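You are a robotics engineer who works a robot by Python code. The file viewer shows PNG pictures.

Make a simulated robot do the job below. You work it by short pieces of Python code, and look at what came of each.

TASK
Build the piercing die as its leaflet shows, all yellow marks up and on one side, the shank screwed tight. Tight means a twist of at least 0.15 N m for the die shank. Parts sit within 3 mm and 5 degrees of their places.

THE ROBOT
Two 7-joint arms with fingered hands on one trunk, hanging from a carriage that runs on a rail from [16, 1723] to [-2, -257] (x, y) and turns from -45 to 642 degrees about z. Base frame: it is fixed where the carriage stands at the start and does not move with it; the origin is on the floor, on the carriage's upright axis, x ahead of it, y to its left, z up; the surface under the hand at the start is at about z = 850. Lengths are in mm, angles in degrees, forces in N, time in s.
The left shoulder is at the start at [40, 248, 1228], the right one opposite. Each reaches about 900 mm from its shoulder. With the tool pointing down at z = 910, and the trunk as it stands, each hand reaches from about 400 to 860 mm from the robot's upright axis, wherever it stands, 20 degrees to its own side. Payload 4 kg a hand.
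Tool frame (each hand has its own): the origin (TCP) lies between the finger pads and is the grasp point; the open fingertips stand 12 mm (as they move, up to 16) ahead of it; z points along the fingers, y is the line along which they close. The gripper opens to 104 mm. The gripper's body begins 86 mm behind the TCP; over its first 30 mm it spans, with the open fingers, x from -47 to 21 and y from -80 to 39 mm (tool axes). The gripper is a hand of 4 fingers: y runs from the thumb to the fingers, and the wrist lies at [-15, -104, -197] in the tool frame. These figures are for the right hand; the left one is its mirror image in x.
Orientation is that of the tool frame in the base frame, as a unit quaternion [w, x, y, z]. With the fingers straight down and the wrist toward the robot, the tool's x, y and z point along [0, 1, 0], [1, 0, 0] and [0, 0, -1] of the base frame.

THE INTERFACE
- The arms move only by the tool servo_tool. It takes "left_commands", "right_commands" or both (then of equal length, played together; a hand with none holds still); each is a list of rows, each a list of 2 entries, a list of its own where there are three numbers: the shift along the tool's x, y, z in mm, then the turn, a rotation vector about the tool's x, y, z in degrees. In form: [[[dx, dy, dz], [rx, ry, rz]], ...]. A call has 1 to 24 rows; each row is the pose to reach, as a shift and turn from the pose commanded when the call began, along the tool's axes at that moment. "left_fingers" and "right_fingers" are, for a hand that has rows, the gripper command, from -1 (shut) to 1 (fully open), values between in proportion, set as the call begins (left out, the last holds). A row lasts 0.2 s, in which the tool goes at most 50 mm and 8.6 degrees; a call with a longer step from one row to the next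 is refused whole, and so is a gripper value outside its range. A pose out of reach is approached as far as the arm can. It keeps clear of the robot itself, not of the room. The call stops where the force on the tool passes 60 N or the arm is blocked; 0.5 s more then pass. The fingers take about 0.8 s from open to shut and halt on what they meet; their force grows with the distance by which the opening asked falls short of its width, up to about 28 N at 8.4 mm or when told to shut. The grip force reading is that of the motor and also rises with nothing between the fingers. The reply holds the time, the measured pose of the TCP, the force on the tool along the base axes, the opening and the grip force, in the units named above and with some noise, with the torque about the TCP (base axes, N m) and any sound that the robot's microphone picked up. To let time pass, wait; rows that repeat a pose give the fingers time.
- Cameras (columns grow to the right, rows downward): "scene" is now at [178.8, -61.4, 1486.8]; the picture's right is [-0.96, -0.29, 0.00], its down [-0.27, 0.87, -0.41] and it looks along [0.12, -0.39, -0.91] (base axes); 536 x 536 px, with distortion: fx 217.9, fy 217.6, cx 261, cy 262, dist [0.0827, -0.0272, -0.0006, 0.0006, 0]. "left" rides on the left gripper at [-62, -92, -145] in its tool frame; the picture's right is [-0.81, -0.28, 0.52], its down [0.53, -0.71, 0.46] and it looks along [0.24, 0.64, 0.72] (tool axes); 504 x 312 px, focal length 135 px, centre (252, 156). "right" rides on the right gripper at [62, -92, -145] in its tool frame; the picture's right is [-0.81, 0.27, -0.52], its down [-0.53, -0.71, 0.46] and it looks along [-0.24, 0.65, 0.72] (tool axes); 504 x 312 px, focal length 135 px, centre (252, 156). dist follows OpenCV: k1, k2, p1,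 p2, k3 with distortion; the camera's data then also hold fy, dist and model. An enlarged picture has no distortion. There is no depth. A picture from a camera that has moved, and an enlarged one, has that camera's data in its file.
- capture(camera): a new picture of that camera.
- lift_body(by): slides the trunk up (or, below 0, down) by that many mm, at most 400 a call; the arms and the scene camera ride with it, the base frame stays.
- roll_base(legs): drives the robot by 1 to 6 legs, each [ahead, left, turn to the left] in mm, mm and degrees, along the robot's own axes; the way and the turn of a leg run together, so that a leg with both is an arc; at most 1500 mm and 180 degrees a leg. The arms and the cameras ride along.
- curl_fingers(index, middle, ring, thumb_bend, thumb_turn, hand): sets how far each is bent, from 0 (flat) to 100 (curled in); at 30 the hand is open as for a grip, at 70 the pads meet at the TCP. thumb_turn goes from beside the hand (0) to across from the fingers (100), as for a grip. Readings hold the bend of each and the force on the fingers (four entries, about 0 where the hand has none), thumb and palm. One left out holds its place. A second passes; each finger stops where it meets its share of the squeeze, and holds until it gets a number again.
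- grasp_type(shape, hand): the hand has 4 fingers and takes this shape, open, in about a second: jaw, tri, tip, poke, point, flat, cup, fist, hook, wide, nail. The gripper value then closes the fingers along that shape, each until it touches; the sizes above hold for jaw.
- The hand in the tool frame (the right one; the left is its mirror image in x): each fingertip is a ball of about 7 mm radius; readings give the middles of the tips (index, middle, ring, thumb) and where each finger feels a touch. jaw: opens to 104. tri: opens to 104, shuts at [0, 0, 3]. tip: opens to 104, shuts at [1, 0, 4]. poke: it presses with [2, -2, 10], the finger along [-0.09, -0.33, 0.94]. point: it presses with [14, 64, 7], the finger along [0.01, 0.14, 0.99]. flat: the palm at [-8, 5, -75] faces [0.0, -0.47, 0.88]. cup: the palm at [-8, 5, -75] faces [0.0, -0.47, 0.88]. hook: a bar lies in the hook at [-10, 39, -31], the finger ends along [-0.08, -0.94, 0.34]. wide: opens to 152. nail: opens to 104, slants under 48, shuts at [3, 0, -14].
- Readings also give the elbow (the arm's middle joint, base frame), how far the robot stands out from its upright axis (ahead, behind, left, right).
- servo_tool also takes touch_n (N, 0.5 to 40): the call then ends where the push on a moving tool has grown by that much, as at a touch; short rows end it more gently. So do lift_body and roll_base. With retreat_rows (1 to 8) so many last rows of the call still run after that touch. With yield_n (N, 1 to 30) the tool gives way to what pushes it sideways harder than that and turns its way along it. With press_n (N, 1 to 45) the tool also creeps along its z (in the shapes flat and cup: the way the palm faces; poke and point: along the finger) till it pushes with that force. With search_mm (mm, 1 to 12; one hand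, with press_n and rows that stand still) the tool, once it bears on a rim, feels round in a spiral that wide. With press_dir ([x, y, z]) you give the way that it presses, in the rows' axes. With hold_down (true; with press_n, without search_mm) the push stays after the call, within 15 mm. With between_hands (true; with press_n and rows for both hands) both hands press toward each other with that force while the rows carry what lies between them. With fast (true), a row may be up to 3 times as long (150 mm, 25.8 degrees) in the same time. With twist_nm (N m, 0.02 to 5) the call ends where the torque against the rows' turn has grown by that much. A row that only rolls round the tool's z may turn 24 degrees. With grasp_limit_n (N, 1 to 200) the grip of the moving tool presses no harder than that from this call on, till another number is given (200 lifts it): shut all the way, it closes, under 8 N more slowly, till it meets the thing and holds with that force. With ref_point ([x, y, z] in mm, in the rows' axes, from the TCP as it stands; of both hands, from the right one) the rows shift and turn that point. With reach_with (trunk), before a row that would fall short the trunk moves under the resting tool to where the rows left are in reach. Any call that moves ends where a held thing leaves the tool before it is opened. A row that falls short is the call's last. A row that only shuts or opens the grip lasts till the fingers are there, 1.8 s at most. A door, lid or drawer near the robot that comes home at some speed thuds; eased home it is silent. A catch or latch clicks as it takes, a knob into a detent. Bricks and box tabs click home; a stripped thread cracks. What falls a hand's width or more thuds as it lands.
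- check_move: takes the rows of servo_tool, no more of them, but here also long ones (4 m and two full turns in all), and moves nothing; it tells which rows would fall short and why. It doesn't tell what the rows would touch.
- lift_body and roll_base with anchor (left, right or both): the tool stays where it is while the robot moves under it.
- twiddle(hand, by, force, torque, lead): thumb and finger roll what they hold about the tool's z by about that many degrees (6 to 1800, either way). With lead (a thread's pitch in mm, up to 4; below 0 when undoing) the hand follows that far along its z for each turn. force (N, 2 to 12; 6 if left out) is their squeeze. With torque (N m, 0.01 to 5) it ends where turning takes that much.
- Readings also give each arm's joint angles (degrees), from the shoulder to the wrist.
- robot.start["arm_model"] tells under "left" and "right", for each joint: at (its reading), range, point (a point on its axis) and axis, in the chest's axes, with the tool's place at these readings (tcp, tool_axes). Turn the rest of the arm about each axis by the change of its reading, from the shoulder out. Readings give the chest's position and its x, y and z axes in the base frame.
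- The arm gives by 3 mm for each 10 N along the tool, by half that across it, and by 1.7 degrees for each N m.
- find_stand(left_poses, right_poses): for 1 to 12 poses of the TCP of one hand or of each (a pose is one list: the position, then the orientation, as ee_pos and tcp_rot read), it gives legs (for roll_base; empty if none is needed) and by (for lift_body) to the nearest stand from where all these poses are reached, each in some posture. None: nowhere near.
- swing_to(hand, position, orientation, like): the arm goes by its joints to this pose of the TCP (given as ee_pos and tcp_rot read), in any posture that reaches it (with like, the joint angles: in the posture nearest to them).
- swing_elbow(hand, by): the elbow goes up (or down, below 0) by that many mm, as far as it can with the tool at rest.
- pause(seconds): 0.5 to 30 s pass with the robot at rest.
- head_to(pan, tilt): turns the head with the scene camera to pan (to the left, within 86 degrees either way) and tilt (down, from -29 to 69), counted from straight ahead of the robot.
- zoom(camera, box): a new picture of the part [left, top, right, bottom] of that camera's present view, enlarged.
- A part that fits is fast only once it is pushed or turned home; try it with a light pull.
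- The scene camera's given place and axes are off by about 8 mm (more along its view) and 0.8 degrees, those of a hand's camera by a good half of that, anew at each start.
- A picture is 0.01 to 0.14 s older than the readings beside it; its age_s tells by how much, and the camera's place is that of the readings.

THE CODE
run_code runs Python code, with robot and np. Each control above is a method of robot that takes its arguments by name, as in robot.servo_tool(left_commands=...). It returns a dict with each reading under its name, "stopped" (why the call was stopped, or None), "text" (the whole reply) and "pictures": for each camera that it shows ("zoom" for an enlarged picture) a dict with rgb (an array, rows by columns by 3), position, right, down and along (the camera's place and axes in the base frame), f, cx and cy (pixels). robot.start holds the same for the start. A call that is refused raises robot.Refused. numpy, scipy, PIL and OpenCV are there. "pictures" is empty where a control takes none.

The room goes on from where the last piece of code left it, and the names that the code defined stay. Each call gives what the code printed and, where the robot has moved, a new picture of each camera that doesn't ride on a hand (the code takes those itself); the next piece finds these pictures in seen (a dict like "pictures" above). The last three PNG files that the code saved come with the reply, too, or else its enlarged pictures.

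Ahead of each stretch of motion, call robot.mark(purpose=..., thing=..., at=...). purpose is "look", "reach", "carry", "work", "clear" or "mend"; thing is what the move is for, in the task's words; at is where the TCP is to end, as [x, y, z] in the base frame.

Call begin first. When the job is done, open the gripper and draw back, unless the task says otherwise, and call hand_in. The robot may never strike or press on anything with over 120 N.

Request:
begin()

```text
The code runs in /workdir/runs/start0.
time: 0.0
left_ee_pos: [528.3, 20.1, 1107.1]
left_tcp_rot: [0.0, 0.706, 0.708, -0.001]
left_wrist_force: [-0.3, 0.0, 0.3]
left_torque: [0.03, 0.01, 0.02]
left_gripper_width: 103.6
left_grasp_force: 0.1
left_shape: jaw
left_bend: [30.0, 30.0, 30.0, 30.0, 97.0]
left_finger forces: [0.0, 0.1, 0.0, 0.0, 0.1, 0.0]
left_fingertips: [[-6.2, 57.8, 2.9], [10.4, 58.2, 3.7], [27.8, 60.0, 0.3], [0.0, -58.9, 1.8]]
left_joint angles: [57.9, 10.2, -44.1, 108.4, 23.9, -115.1, 51.2]
left_elbow: [325.6, 285.4, 1075.1]
right_ee_pos: [399.8, -507.8, 1174.9]
right_tcp_rot: [0.0, 0.707, 0.707, 0.0]
right_wrist_force: [-0.1, 0.5, 0.5]
right_torque: [-0.01, -0.01, -0.03]
right_gripper_width: 103.8
right_grasp_force: 0.0
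right_shape: jaw
right_bend: [30.0, 30.0, 30.0, 30.0, 97.0]
right_finger forces: [0.1, 0.0, 0.0, 0.0, 0.0, 0.0]
right_fingertips: [[6.4, 58.1, 2.5], [-11.2, 59.1, 3.8], [-27.4, 59.0, -0.2], [0.3, -58.4, 2.5]]
right_joint angles: [48.1, 121.2, -38.6, 117.9, 109.5, -55.3, 8.0]
right_elbow: [-54.2, -539.4, 1349.8]
trunk travel left (down, up): [-350.0, 413.0]
robot x, y, heading: [1.7, 0.8, 0.1]
stands out: [605.0, 117.0, 354.0, 610.0]
chest position: [0.3, -0.1, 1227.9]
chest axes: [[1.0, 0.0, 0.0], [0.0, 1.0, 0.0], [0.0, 0.0, 1.0]]
head pan, tilt: [-73.0, 65.6]
at 0 s; pictures: scene
```

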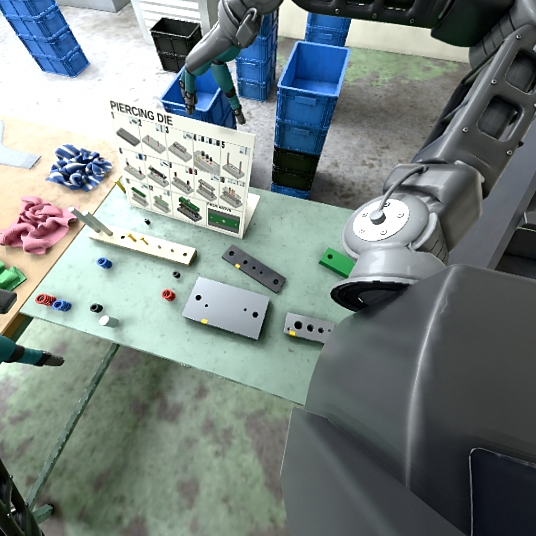

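```python
from PIL import Image
import numpy as np
print(robot.start.keys())
r=robot.zoom(camera='scene',box=[100,90,260,250])
p=r['pictures']['zoom']
print({k:v for k,v in p.items() if k!='rgb'}, p['rgb'].shape)
Image.fromarray(p['rgb']).save('z1.png')
r=robot.zoom(camera='scene',box=[20,170,220,370])
Image.fromarray(r['pictures']['zoom']['rgb']).save('z2.png')
r=robot.zoom(camera='scene',box=[170,200,370,400])
Image.fromarray(r['pictures']['zoom']['rgb']).save('z3.png')
print(robot.start['arm_model'])
```

```text
dict_keys(['stopped', 'text', 'time', 'left_ee_pos', 'left_tcp_rot', 'left_wrist_force', 'left_torque', 'left_gripper_width', 'left_grasp_force', 'left_shape', 'left_bend', 'left_finger forces', 'left_fingertips', 'left_joint angles', 'left_elbow', 'right_ee_pos', 'right_tcp_rot', 'right_wrist_force', 'right_torque', 'right_gripper_width', 'right_grasp_force', 'right_shape', 'right_bend', 'right_finger forces', 'right_fingertips', 'right_joint angles', 'right_elbow', 'trunk travel left (down, up)', 'robot x, y, heading', 'stands out', 'chest position', 'chest axes', 'head pan, tilt', 'pictures', 'arm_model'])
{'position': array([ 178.8,  -61.4, 1486.8]), 'right': array([-0.9564, -0.2921,  0.    ]), 'down': array([-0.266 ,  0.8711, -0.4129]), 'along': array([ 0.1206, -0.3949, -0.9108]), 'f': 754.9, 'cx': 539.3, 'cy': 574.8, 'age_s': 0.032} (536, 536, 3)
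{'left': {'at': [57.92, 10.2, -44.11, 108.41, 23.93, -115.13, 51.23], 'range': [[-66.0, 170.0], [-23.0, 147.0], [-147.0, 147.0], [2.0, 144.0], [-164.0, 164.0], [-115.0, 115.0], [-172.0, 172.0]], 'point': [[40.0, 176.5, 0.0], [40.0, 248.3, 0.0], [121.2, 265.5, -50.9], [325.5, 284.6, -152.9], [376.8, 203.7, -86.4], [424.0, 35.0, 76.2], [457.1, 35.0, 32.3]], 'axis': [[0.0, -1.0, 0.0], [0.5311, 0.0, 0.8473], [-0.8339, -0.177, 0.5227], [-0.262, -0.7066, -0.6573], [-0.1975, 0.7059, -0.6802], [-0.6227, -0.6262, -0.4691], [-0.6016, -0.0002, 0.7988]], 'slides': [False, False, False, False, False, False, False], 'tcp': [528.4, 20.0, -121.0], 'tool_axes': [[-0.0002, 1.0, 0.0001], [1.0, 0.0002, -0.0002], [-0.0002, 0.0001, -1.0]]}, 'right': {'at': [48.05, 121.22, -38.64, 117.92, 109.48, -55.29, 8.03], 'range': [[-66.0, 170.0], [-23.0, 147.0], [-147.0, 147.0], [2.0, 144.0], [-164.0, 164.0], [-115.0, 115.0], [-172.0, 172.0]], 'point': [[40.0, -176.5, 0.0], [40.0, -248.3, 0.0], [2.5, -331.5, 33.7], [-56.8, -535.7, 119.3], [57.6, -550.7, 136.0], [294.9, -523.4, 144.5], [328.1, -523.4, 100.6]], 'axis': [[0.0, -1.0, 0.0], [-0.6685, 0.0, -0.7437], [-0.3855, -0.8552, 0.3465], [-0.0794, 0.4049, 0.9109], [0.9928, 0.1145, 0.0356], [0.1112, -0.9903, 0.0837], [0.6023, 0.0001, -0.7983]], 'slides': [False, False, False, False, False, False, False], 'tcp': [399.5, -508.3, -52.7], 'tool_axes': [[0.0003, 1.0, 0.0004], [1.0, -0.0003, 0.0006], [0.0006, 0.0004, -1.0]]}}
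at 0 s; pictures: z1.png, z2.png, z3.png
```

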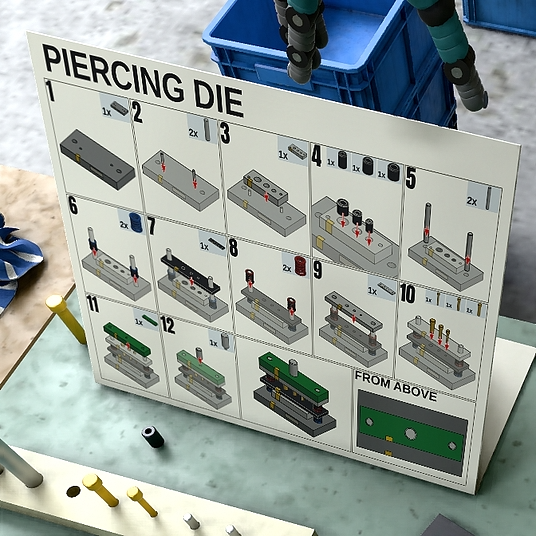

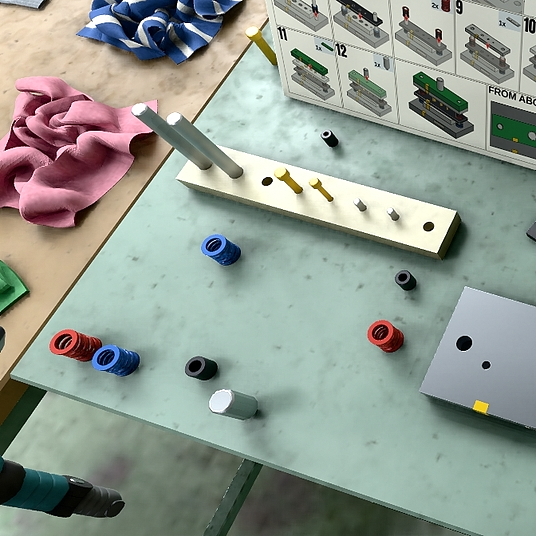

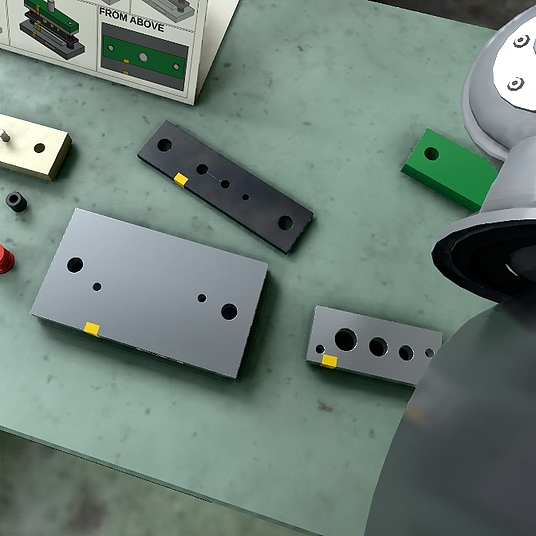

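```python
def zoom(box,name=None,cam='scene',scale=None):
    r=robot.zoom(camera=cam,box=box)
    p=r['pictures']['zoom']
    if name:
        im=Image.fromarray(p['rgb'])
        if scale: im=im.resize((int(im.width*scale),int(im.height*scale)),Image.LANCZOS)
        im.save(name)
    return p
zoom([108,110,178,180],'z1.png',scale=2)
zoom([180,125,260,205],'z2.png',scale=2)
zoom([120,160,190,230],'z3.png',scale=2)
```

```text
at 0 s; pictures: z1.png, z2.png, z3.png
```

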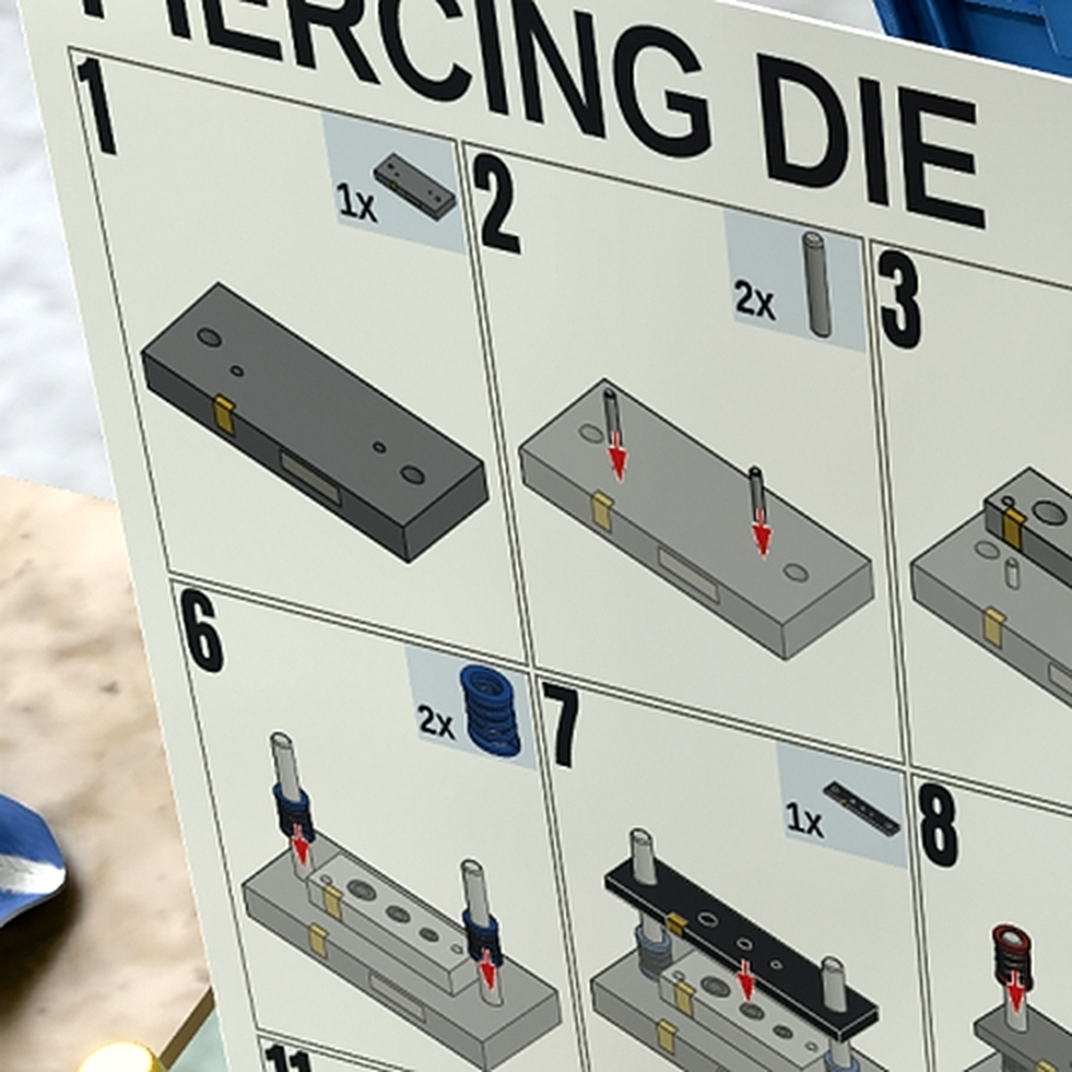

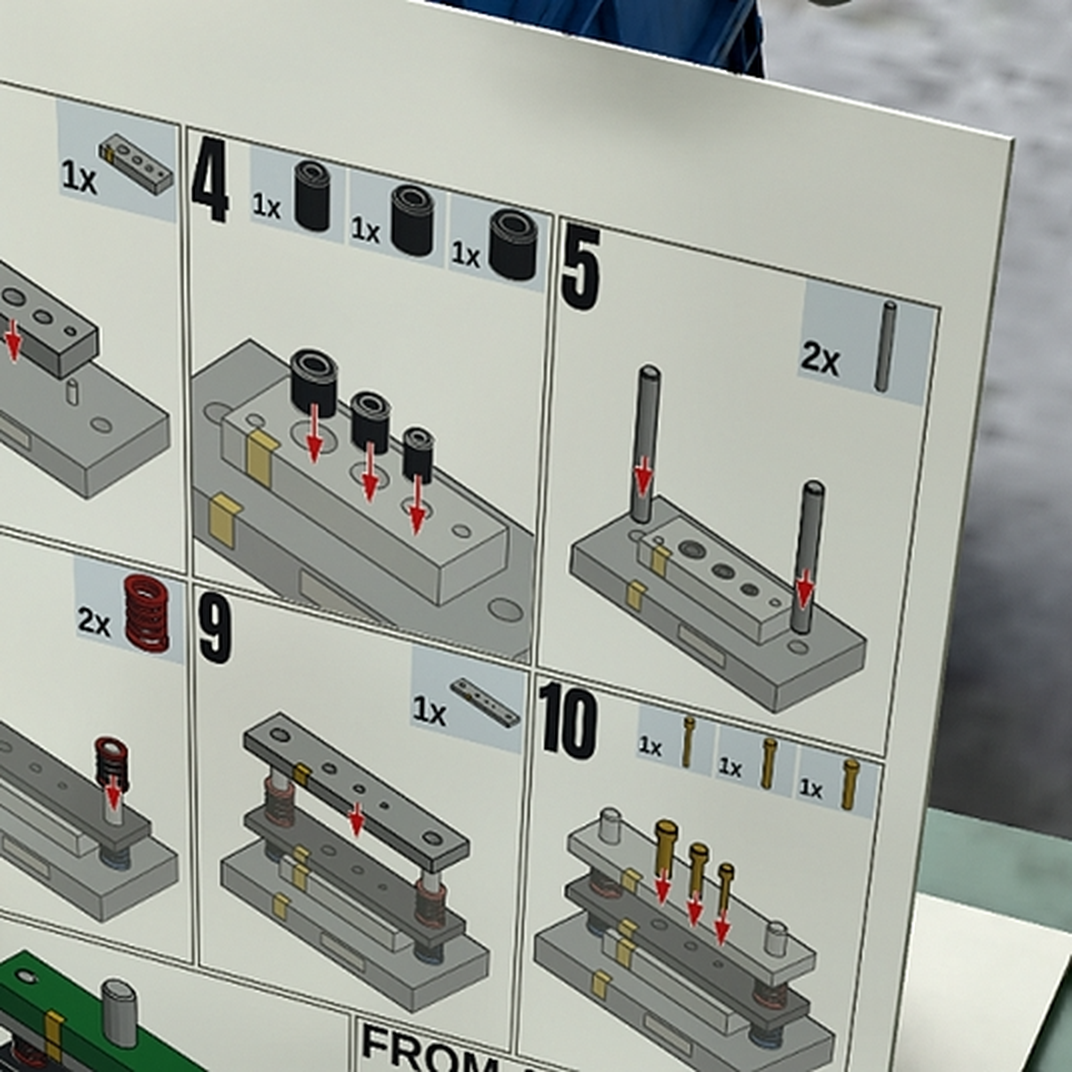

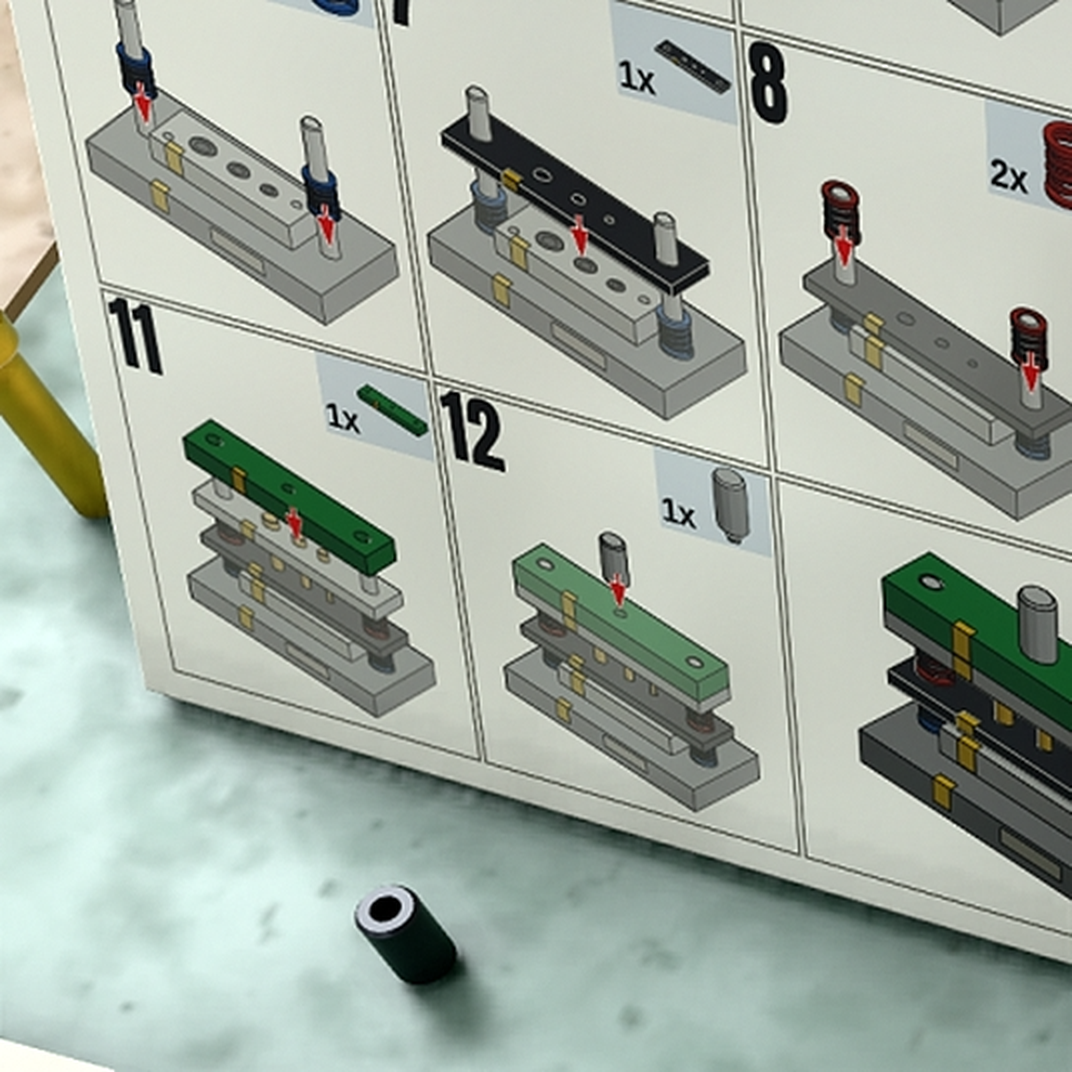

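```python
zoom([170,185,250,245],'z1.png',scale=2)
r=robot.capture(camera='left'); print(r['pictures'].keys())
pl=r['pictures']['left']; Image.fromarray(pl['rgb']).resize((1008,624),Image.LANCZOS).save('z2.png')
r=robot.capture(camera='right')
pr=r['pictures']['right']; Image.fromarray(pr['rgb']).resize((1008,624),Image.LANCZOS).save('z3.png')
print({k:v for k,v in pl.items() if k!='rgb'})
print({k:v for k,v in pr.items() if k!='rgb'})
print({k:v for k,v in robot.start['pictures']['scene'].items() if k!='rgb'})
```

```text
dict_keys(['left'])
{'position': array([ 436.8,  -41.7, 1251.9]), 'right': array([-0.2762, -0.81  , -0.5173]), 'down': array([-0.7131,  0.5336, -0.4547]), 'along': array([ 0.6443,  0.2433, -0.725 ]), 'f': 134.9, 'cx': 252.0, 'cy': 156.0, 'age_s': 0.02}
{'position': array([ 307.5, -445.2, 1318.5]), 'right': array([ 0.2726, -0.8111,  0.5175]), 'down': array([-0.7137, -0.5312, -0.4567]), 'along': array([ 0.6453, -0.2449, -0.7236]), 'f': 134.9, 'cx': 252.0, 'cy': 156.0, 'age_s': 0.034}
{'position': array([ 178.8,  -61.4, 1486.8]), 'right': array([-0.9564, -0.2921,  0.    ]), 'down': array([-0.266 ,  0.8711, -0.4129]), 'along': array([ 0.1206, -0.3949, -0.9108]), 'f': 217.9, 'cx': 261.0, 'cy': 262.0, 'fy': 217.6, 'dist': array([ 0.0827, -0.0272, -0.0006,  0.0006,  0.    ]), 'model': 'radial', 'age_s': 0.032}
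at 0 s; pictures: z1.png, z2.png, z3.png
```

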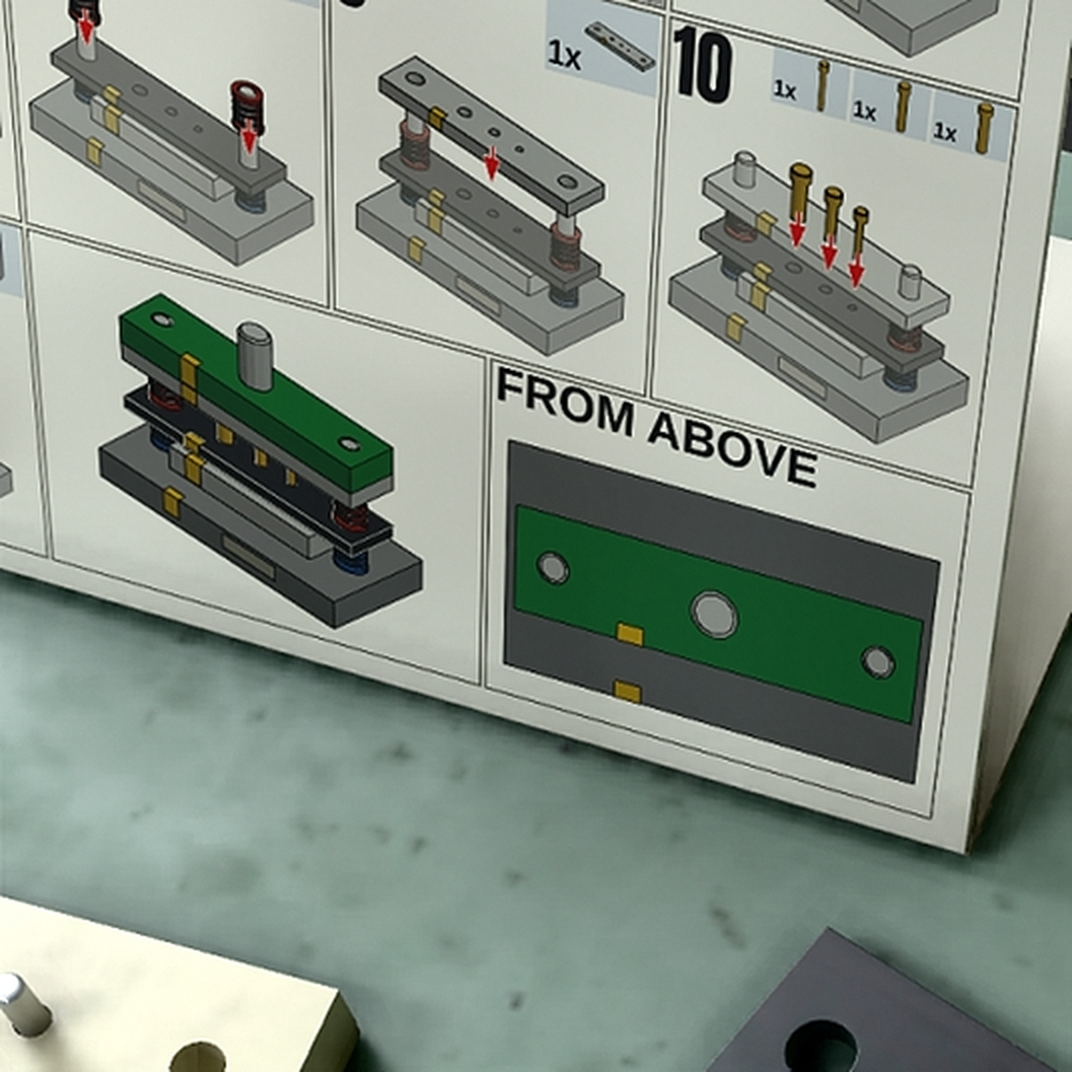

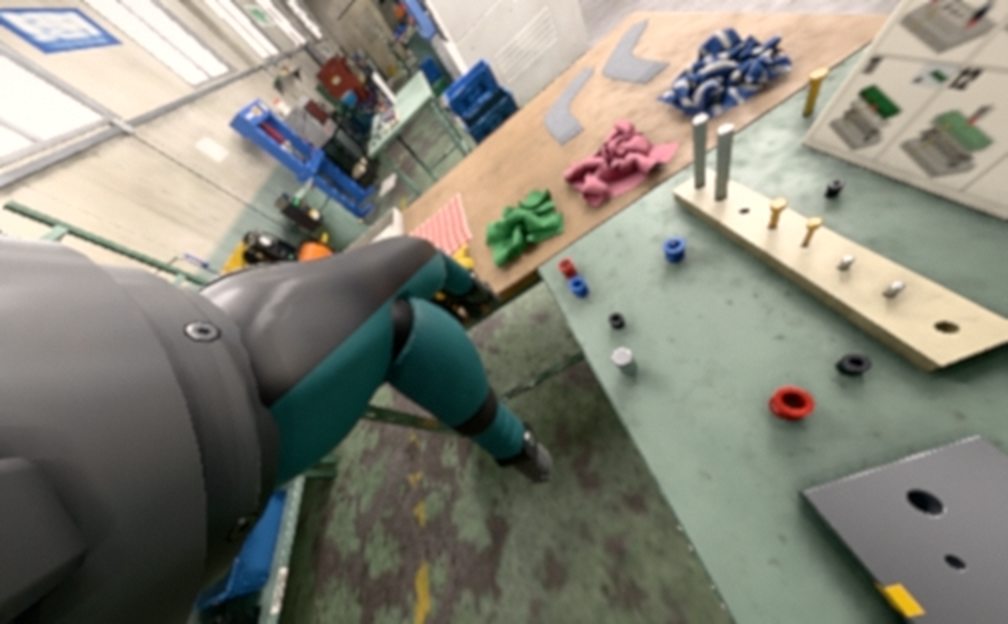

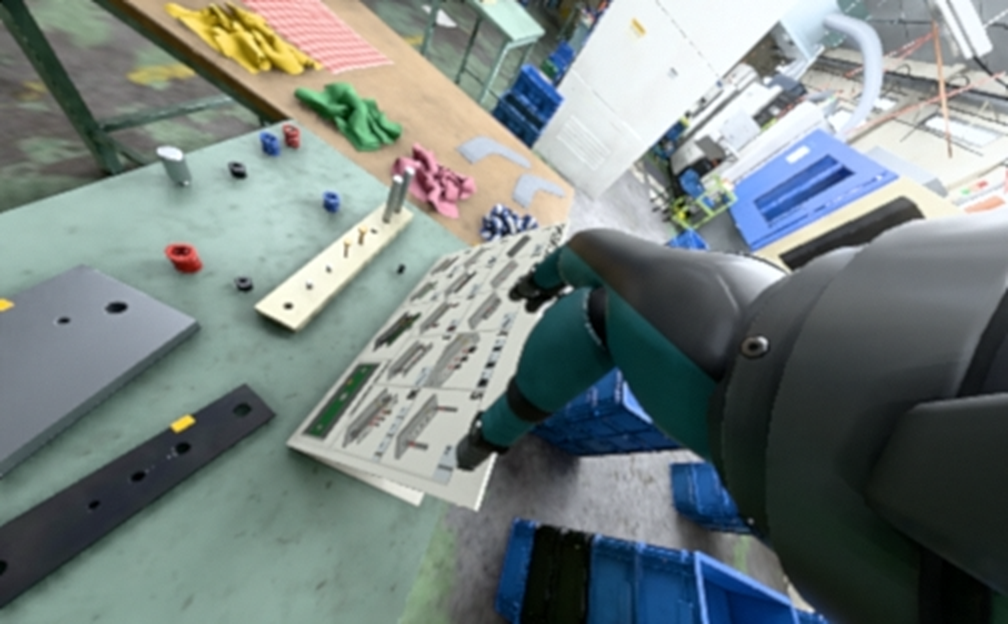

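```python
import cv2, pickle, os
from scipy.spatial.transform import Rotation as Rot
np.set_printoptions(precision=2,suppress=True,linewidth=160)
def camR(p):
    R=np.array([p['right'],p['down'],p['along']],float).T
    u,s,vt=np.linalg.svd(R); return u@vt
def ray(p,u,v):
    if 'dist' in p and p['dist'] is not None:
        K=np.array([[p['f'],0,p['cx']],[0,p.get('fy',p['f']),p['cy']],[0,0,1.]])
        xy=cv2.undistortPoints(np.array([[[u,v]]],float),K,np.array(p['dist'],float))[0,0]
    else: xy=[(u-p['cx'])/p['f'],(v-p['cy'])/p['f']]
    d=camR(p)@np.array([xy[0],xy[1],1.]); return np.array(p['position'],float),d/np.linalg.norm(d)
def onz(p,u,v,z):
    o,d=ray(p,u,v); return o+d*(z-o[2])/d[2]
def proj(p,X):
    X=np.atleast_2d(np.array(X,float)); c=(X-p['position'])@camR(p)
    if 'dist' in p and p['dist'] is not None:
        K=np.array([[p['f'],0,p['cx']],[0,p.get('fy',p['f']),p['cy']],[0,0,1.]])
        return cv2.projectPoints(c,np.zeros(3),np.zeros(3),K,np.array(p['dist'],float))[0][:,0]
    return np.c_[c[:,0]/c[:,2]*p['f']+p['cx'],c[:,1]/c[:,2]*p['f']+p['cy']]
def tri(obs):
    A=np.zeros((3,3));b=np.zeros(3);rs=[]
    for p,u,v in obs:
        o,d=ray(p,u,v);M=np.eye(3)-np.outer(d,d);A+=M;b+=M@o;rs.append((o,M))
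    X=np.linalg.solve(A,b); return X,[round(float(np.linalg.norm(M@(X-o))),2) for o,M in rs]
s0=robot.start['pictures']['scene']
for n,(u,v,z) in dict(tabFL=(20,311,850),tabF=(305,406,850),tabBack=(350,208,850),baseFL=(183,318,872),baseFR=(258,340,872),baseBL=(198,278,872),baseBR=(270,298,872),
  die=(310,326,865),strip=(254,268,858),green=(335,262,870),red1=(168,296,850),red2=(50,301,850),blue1=(106,264,850),blue2=(65,307,850),shank=(114,322,850),
  btnL=(97,308,850),btnM=(177,275,850),btnS=(148,223,850),punchL=(127,192,850),pil1=(99,231,870),pil2=(109,235,870),dow1=(156,247,870),dow2=(168,250,870),
  leafL=(128,204,850),leafR=(241,238,850)).items():
    print(n,onz(s0,u,v,z))
print(tri([(s0,241,238),(pr,289/2,443/2)]))
print(tri([(s0,198,278),(pr,199/2,322/2),(pl,978/2,437/2)]))
print(tri([(s0,183,318),(pr,82/2,266/2),(pl,804/2,492/2)]))
print(tri([(s0,254,135),(pr,476/2,511/2)]))
```

```text
tabFL [857.52   0.34 850.  ]
tabF [ 50.34  -3.33 850.  ]
tabBack [  22.94 -630.77  850.  ]
baseFL [ 415.37 -104.11  872.  ]
baseFR [ 201.62 -108.81  872.  ]
baseBL [ 424.4  -222.98  872.  ]
baseBR [ 202.22 -226.64  872.  ]
die [  76.51 -185.8   865.  ]
strip [ 276.98 -307.89  858.  ]
green [  42.6  -395.31  870.  ]
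red1 [ 493.77 -151.45  850.  ]
red2 [799.9 -46.1 850. ]
blue1 [ 720.12 -190.6   850.  ]
blue2 [750.   -42.95 850.  ]
shank [599.28 -43.58 850.  ]
btnL [665.59 -64.6  850.  ]
btnM [ 498.53 -219.35  850.  ]
btnS [ 674.85 -364.65  850.  ]
punchL [ 808.91 -462.07  850.  ]
pil1 [ 788.23 -281.43  870.  ]
pil2 [ 751.05 -277.61  870.  ]
dow1 [ 592.3  -281.74  870.  ]
dow2 [ 552.25 -283.    870.  ]
leafL [ 778.15 -415.42  850.  ]
leafR [ 353.6  -402.88  850.  ]
(array([ 341.54, -395.18,  868.01]), [7.34, 7.34])
(array([ 410.32, -225.37,  885.41]), [10.4, 6.04, 7.61])
(array([ 408.61, -108.23,  882.75]), [5.5, 2.89, 4.6])
(array([ 331.43, -535.33, 1127.77]), [9.42, 9.42])
at 0 s; pictures: none, as the robot has not moved
```

```python
for cam in ['right','left','scene']:
    P=[];D=[]
    for i in range(6):
        r=robot.capture(camera=cam); p=r['pictures'][cam]
        P.append(p['position']);D.append(p['along'])
        if i==0: print(r.keys()); print(r['text'])
    print(cam,np.mean(P,0),np.std(P,0),np.std(D,0)*1000)
p=zoom([0,60,160,240],'z1.png',cam='right',scale=2);print(p['rgb'].shape,{k:v for k,v in p.items() if k!='rgb'})
p=zoom([380,160,504,312],'z2.png',cam='left',scale=2);print(p['rgb'].shape,{k:v for k,v in p.items() if k!='rgb'})
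p=zoom([180,265,275,350],'z3.png',scale=2);print(p['rgb'].shape,{k:v for k,v in p.items() if k!='rgb'})
```

```text
dict_keys(['stopped', 'text', 'taken', 'pictures'])
taken
right [ 307.5 -445.2 1318.5] [0. 0. 0.] [0. 0. 0.]
dict_keys(['stopped', 'text', 'taken', 'pictures'])
taken
left [ 436.8  -41.7 1251.9] [0. 0. 0.] [0. 0. 0.]
dict_keys(['stopped', 'text', 'taken', 'pictures'])
taken
scene [ 178.8  -61.4 1486.8] [0. 0. 0.] [0. 0. 0.]
(312, 504, 3) {'position': array([ 307.5, -445.2, 1318.5]), 'right': array([ 0.27, -0.81,  0.52]), 'down': array([-0.71, -0.53, -0.46]), 'along': array([ 0.65, -0.24, -0.72]), 'f': 233.8, 'cx': 436.8, 'cy': 166.4, 'age_s': 0.034}
(312, 504, 3) {'position': array([ 436.8,  -41.7, 1251.9]), 'right': array([-0.28, -0.81, -0.52]), 'down': array([-0.71,  0.53, -0.45]), 'along': array([ 0.64,  0.24, -0.72]), 'f': 276.8, 'cx': -13.3, 'cy': -8.2, 'age_s': 0.02}
(536, 536, 3) {'position': array([ 178.8,  -61.4, 1486.8]), 'right': array([-0.96, -0.29,  0.  ]), 'down': array([-0.27,  0.87, -0.41]), 'along': array([ 0.12, -0.39, -0.91]), 'f': 1240.1, 'cx': 456.2, 'cy': 11.5, 'age_s': 0.032}
at 0 s; pictures: z1.png, z2.png, z3.png
```

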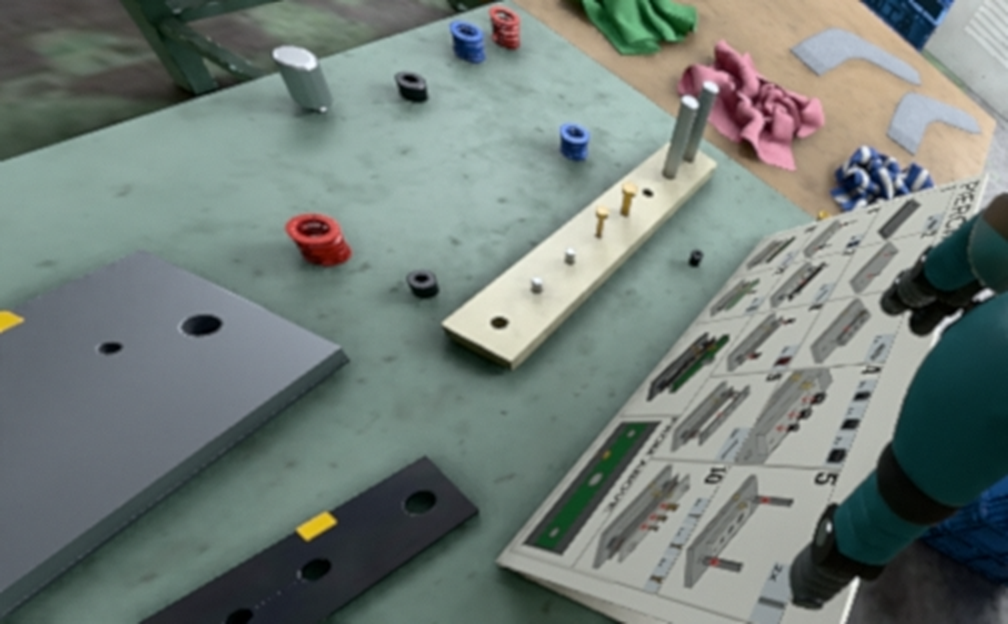

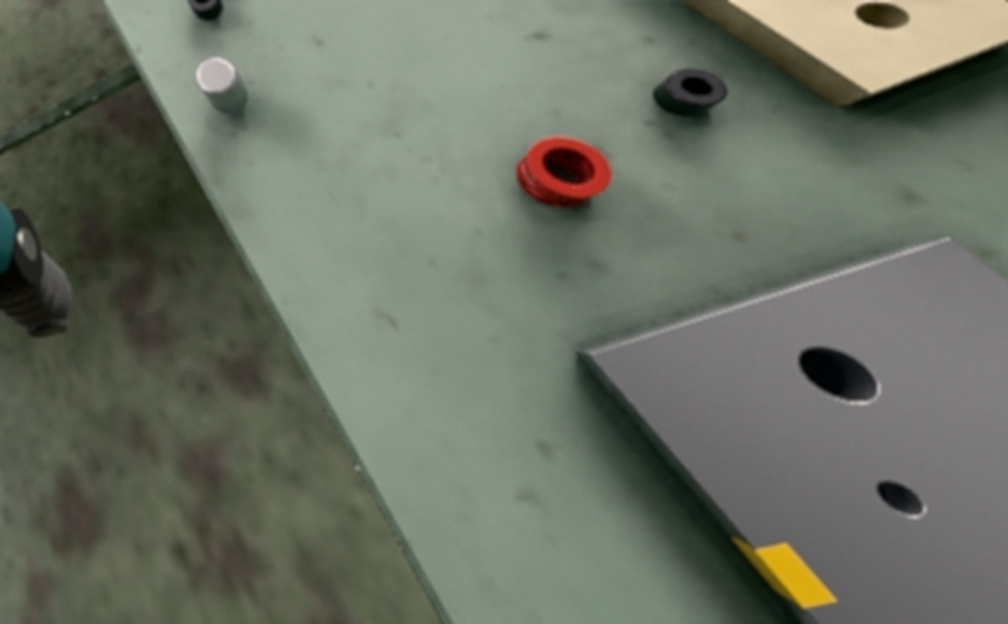

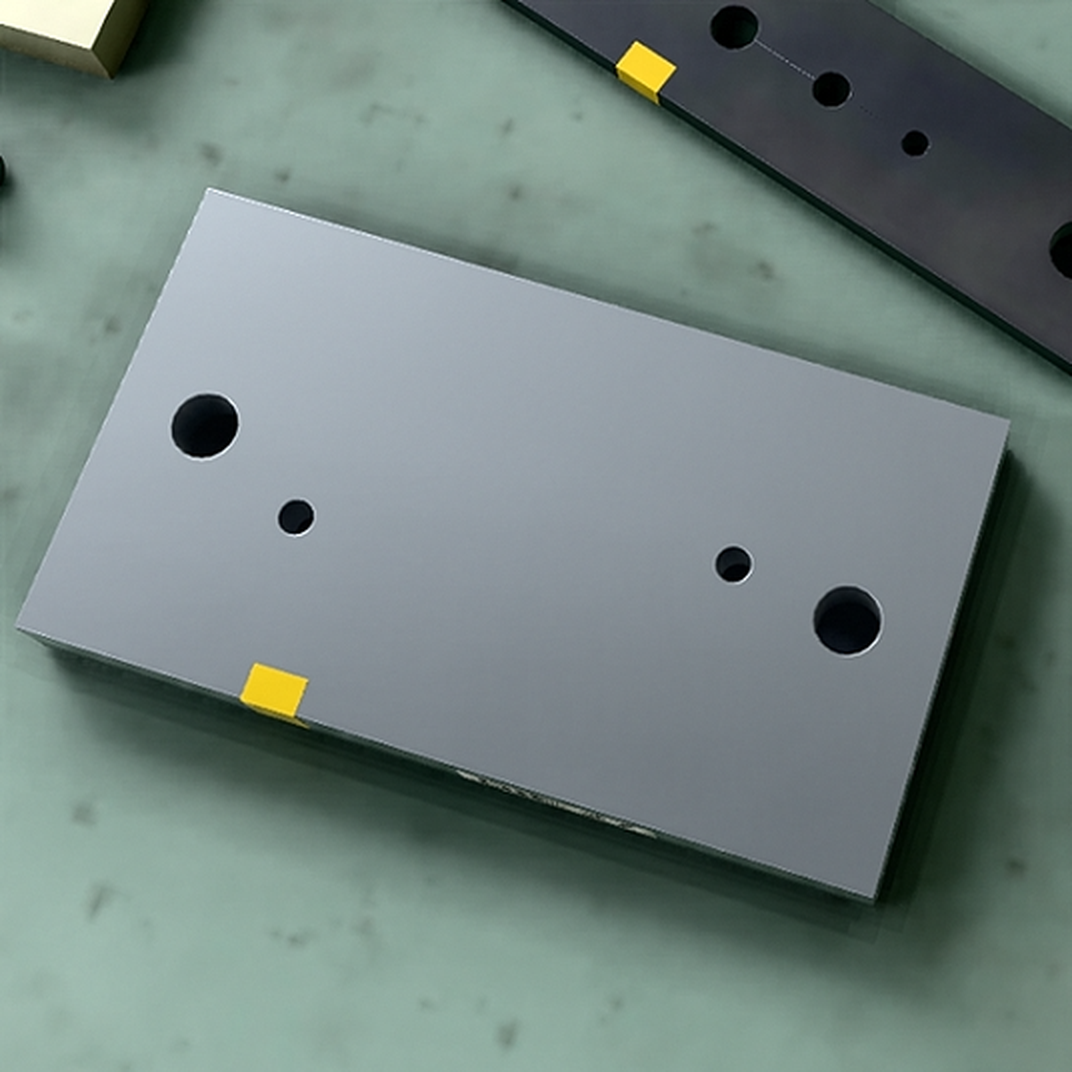

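```python
import time
def meta(p): return {k:v for k,v in p.items() if k!='rgb'}
def mosaic(cam,box,k=6):
    W,H=(536,536) if cam=='scene' else (504,312)
    tw,th=W/k,H/k
    l,t,r_,b=box
    nx=max(1,int(np.ceil((r_-l)/(tw*0.9)))); ny=max(1,int(np.ceil((b-t)/(th*0.9))))
    xs=np.linspace(l,max(l,r_-tw),nx) if nx>1 else [(l+r_-tw)/2]; ys=np.linspace(t,max(t,b-th),ny) if ny>1 else [(t+b-th)/2]
    tiles=[]
    for y in ys:
        for x in xs:
            x=min(max(x,0),W-tw);y=min(max(y,0),H-th)
            tiles.append(robot.zoom(camera=cam,box=[float(x),float(y),float(x+tw),float(y+th)])['pictures']['zoom'])
    F=(218 if cam=='scene' else 135)*k
    x0=min(-q['cx']/q['f'] for q in tiles)*F; x1=max((W-q['cx'])/q['f'] for q in tiles)*F
    y0=min(-q['cy']/q['f'] for q in tiles)*F; y1=max((H-q['cy'])/q['f'] for q in tiles)*F
    w,h=int(x1-x0),int(y1-y0)
    acc=np.zeros((h,w,3),np.float32);ws=np.zeros((h,w),np.float32)
    wt=np.outer(np.minimum(np.arange(H)+1,H-np.arange(H)).clip(0,25),np.minimum(np.arange(W)+1,W-np.arange(W)).clip(0,25)).astype(np.float32)
    for q in tiles:
        s=F/q['f']
        # pixel index i has centre at i+0.5 (continuous coords)
        M=np.array([[s,0,(0.5-q['cx'])*s-x0-0.5],[0,s,(0.5-q['cy'])*s-y0-0.5]])
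        a=cv2.warpAffine(q['rgb'].astype(np.float32),M,(w,h),flags=cv2.INTER_CUBIC,borderMode=cv2.BORDER_REPLICATE)
        ww=cv2.warpAffine(wt,M,(w,h))
        acc+=a*ww[...,None];ws+=ww
    out=meta(tiles[0]);out.update(f=F,cx=-x0,cy=-y0,rgb=(acc/np.maximum(ws,1e-6)[...,None]).clip(0,255).astype(np.uint8),cam=cam)
    return out
t=time.time()
V={}
V['s0']=mosaic('scene',[15,160,365,360]); print(time.time()-t,V['s0']['rgb'].shape)
Image.fromarray(V['s0']['rgb']).save('z1.png')
```

```text
14.270425796508789 (1189, 2030, 3)
at 0 s; pictures: none, as the robot has not moved
```

View /workdir/runs/start0/z1.png

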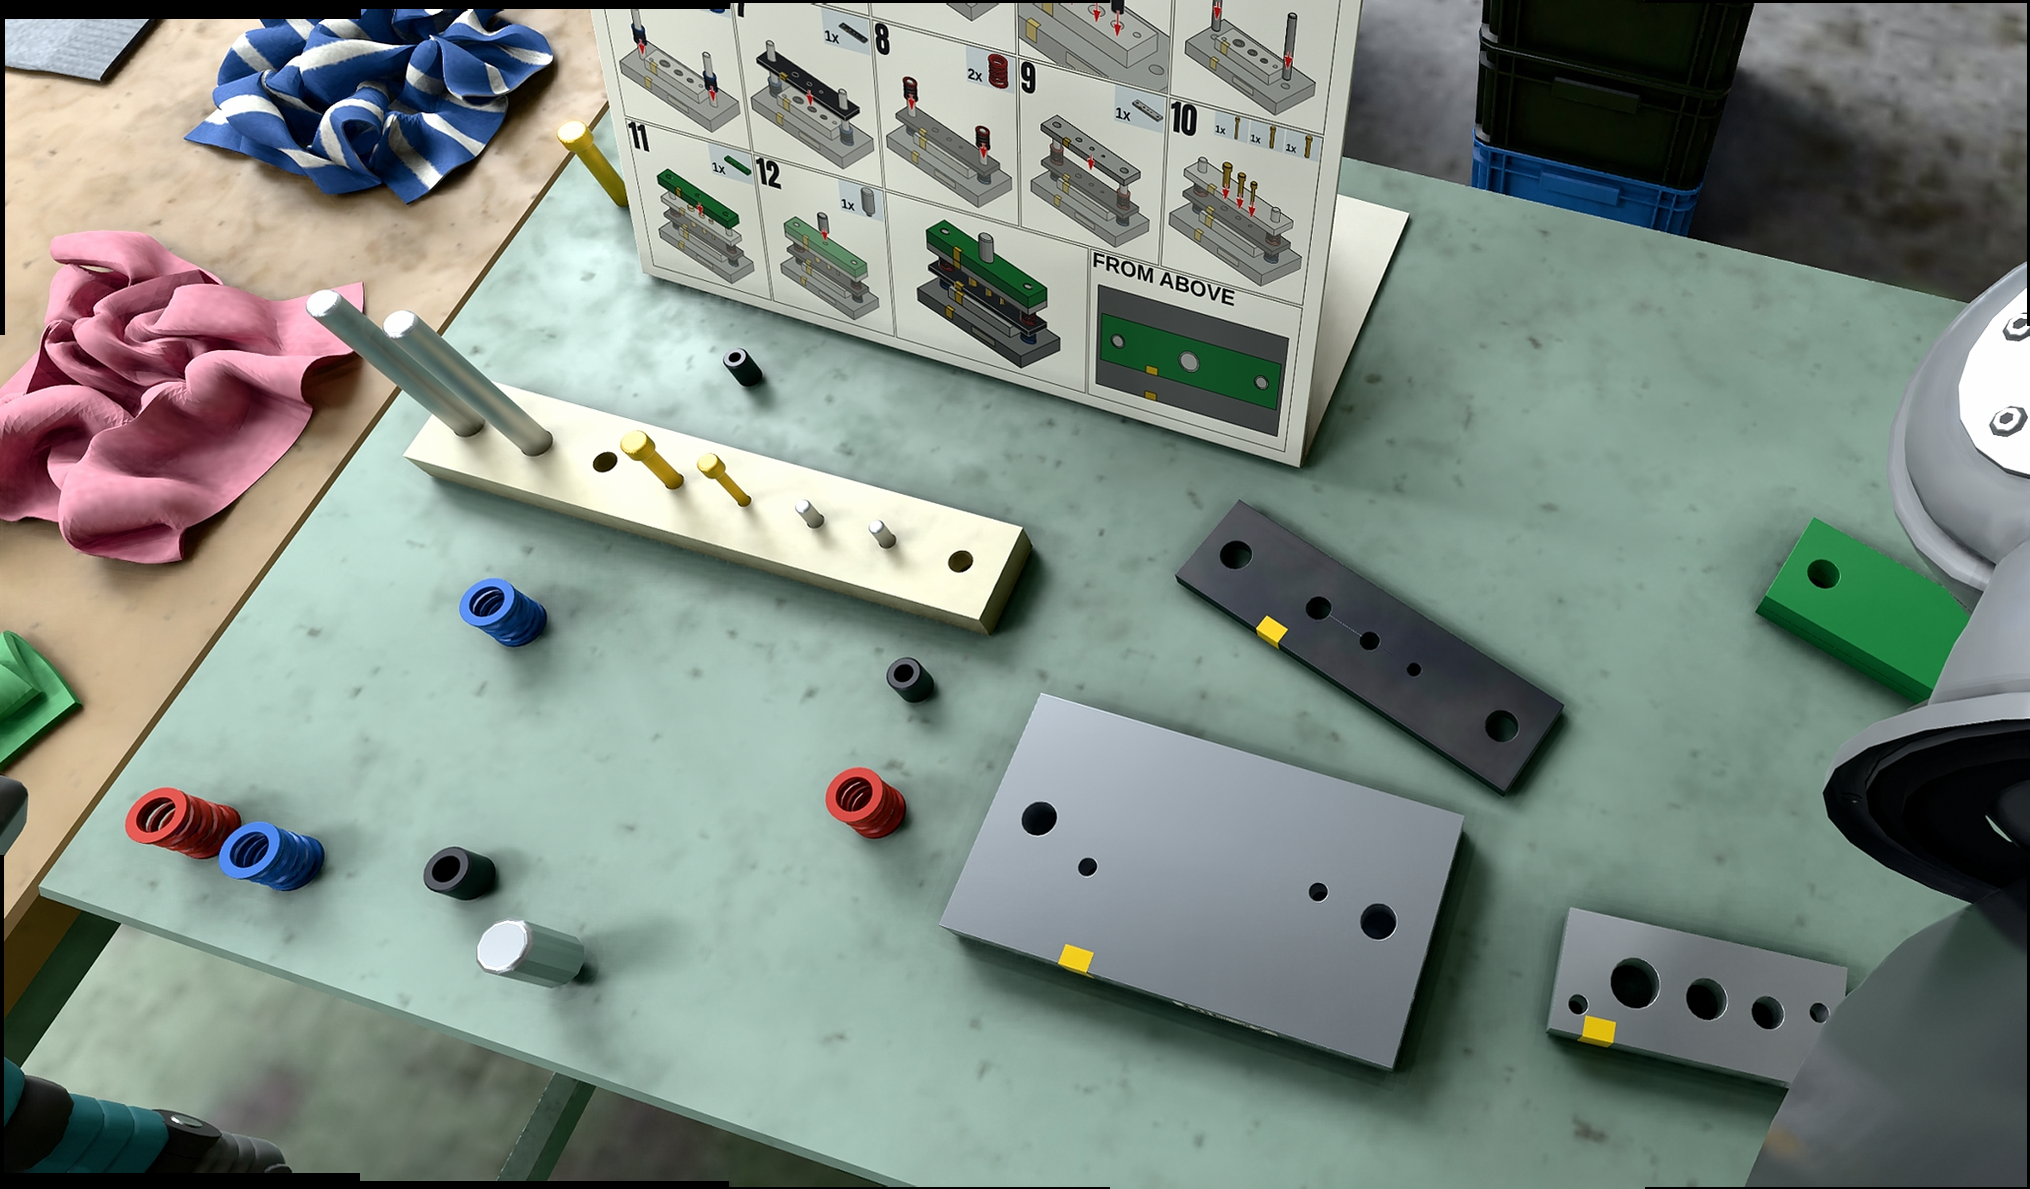

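```python
def save(p,name='m.png'):
    Image.fromarray(p['rgb']).save(name)
V['r0']=mosaic('right',[0,50,260,312],k=4); save(V['r0'],'r0.png')
V['l0']=mosaic('left',[230,25,504,312],k=4); save(V['l0'],'l0.png')
print(V['r0']['rgb'].shape,V['l0']['rgb'].shape)
```

```text
(1048, 1040, 3) (1149, 1097, 3)
at 0 s; pictures: r0.png, l0.png
```

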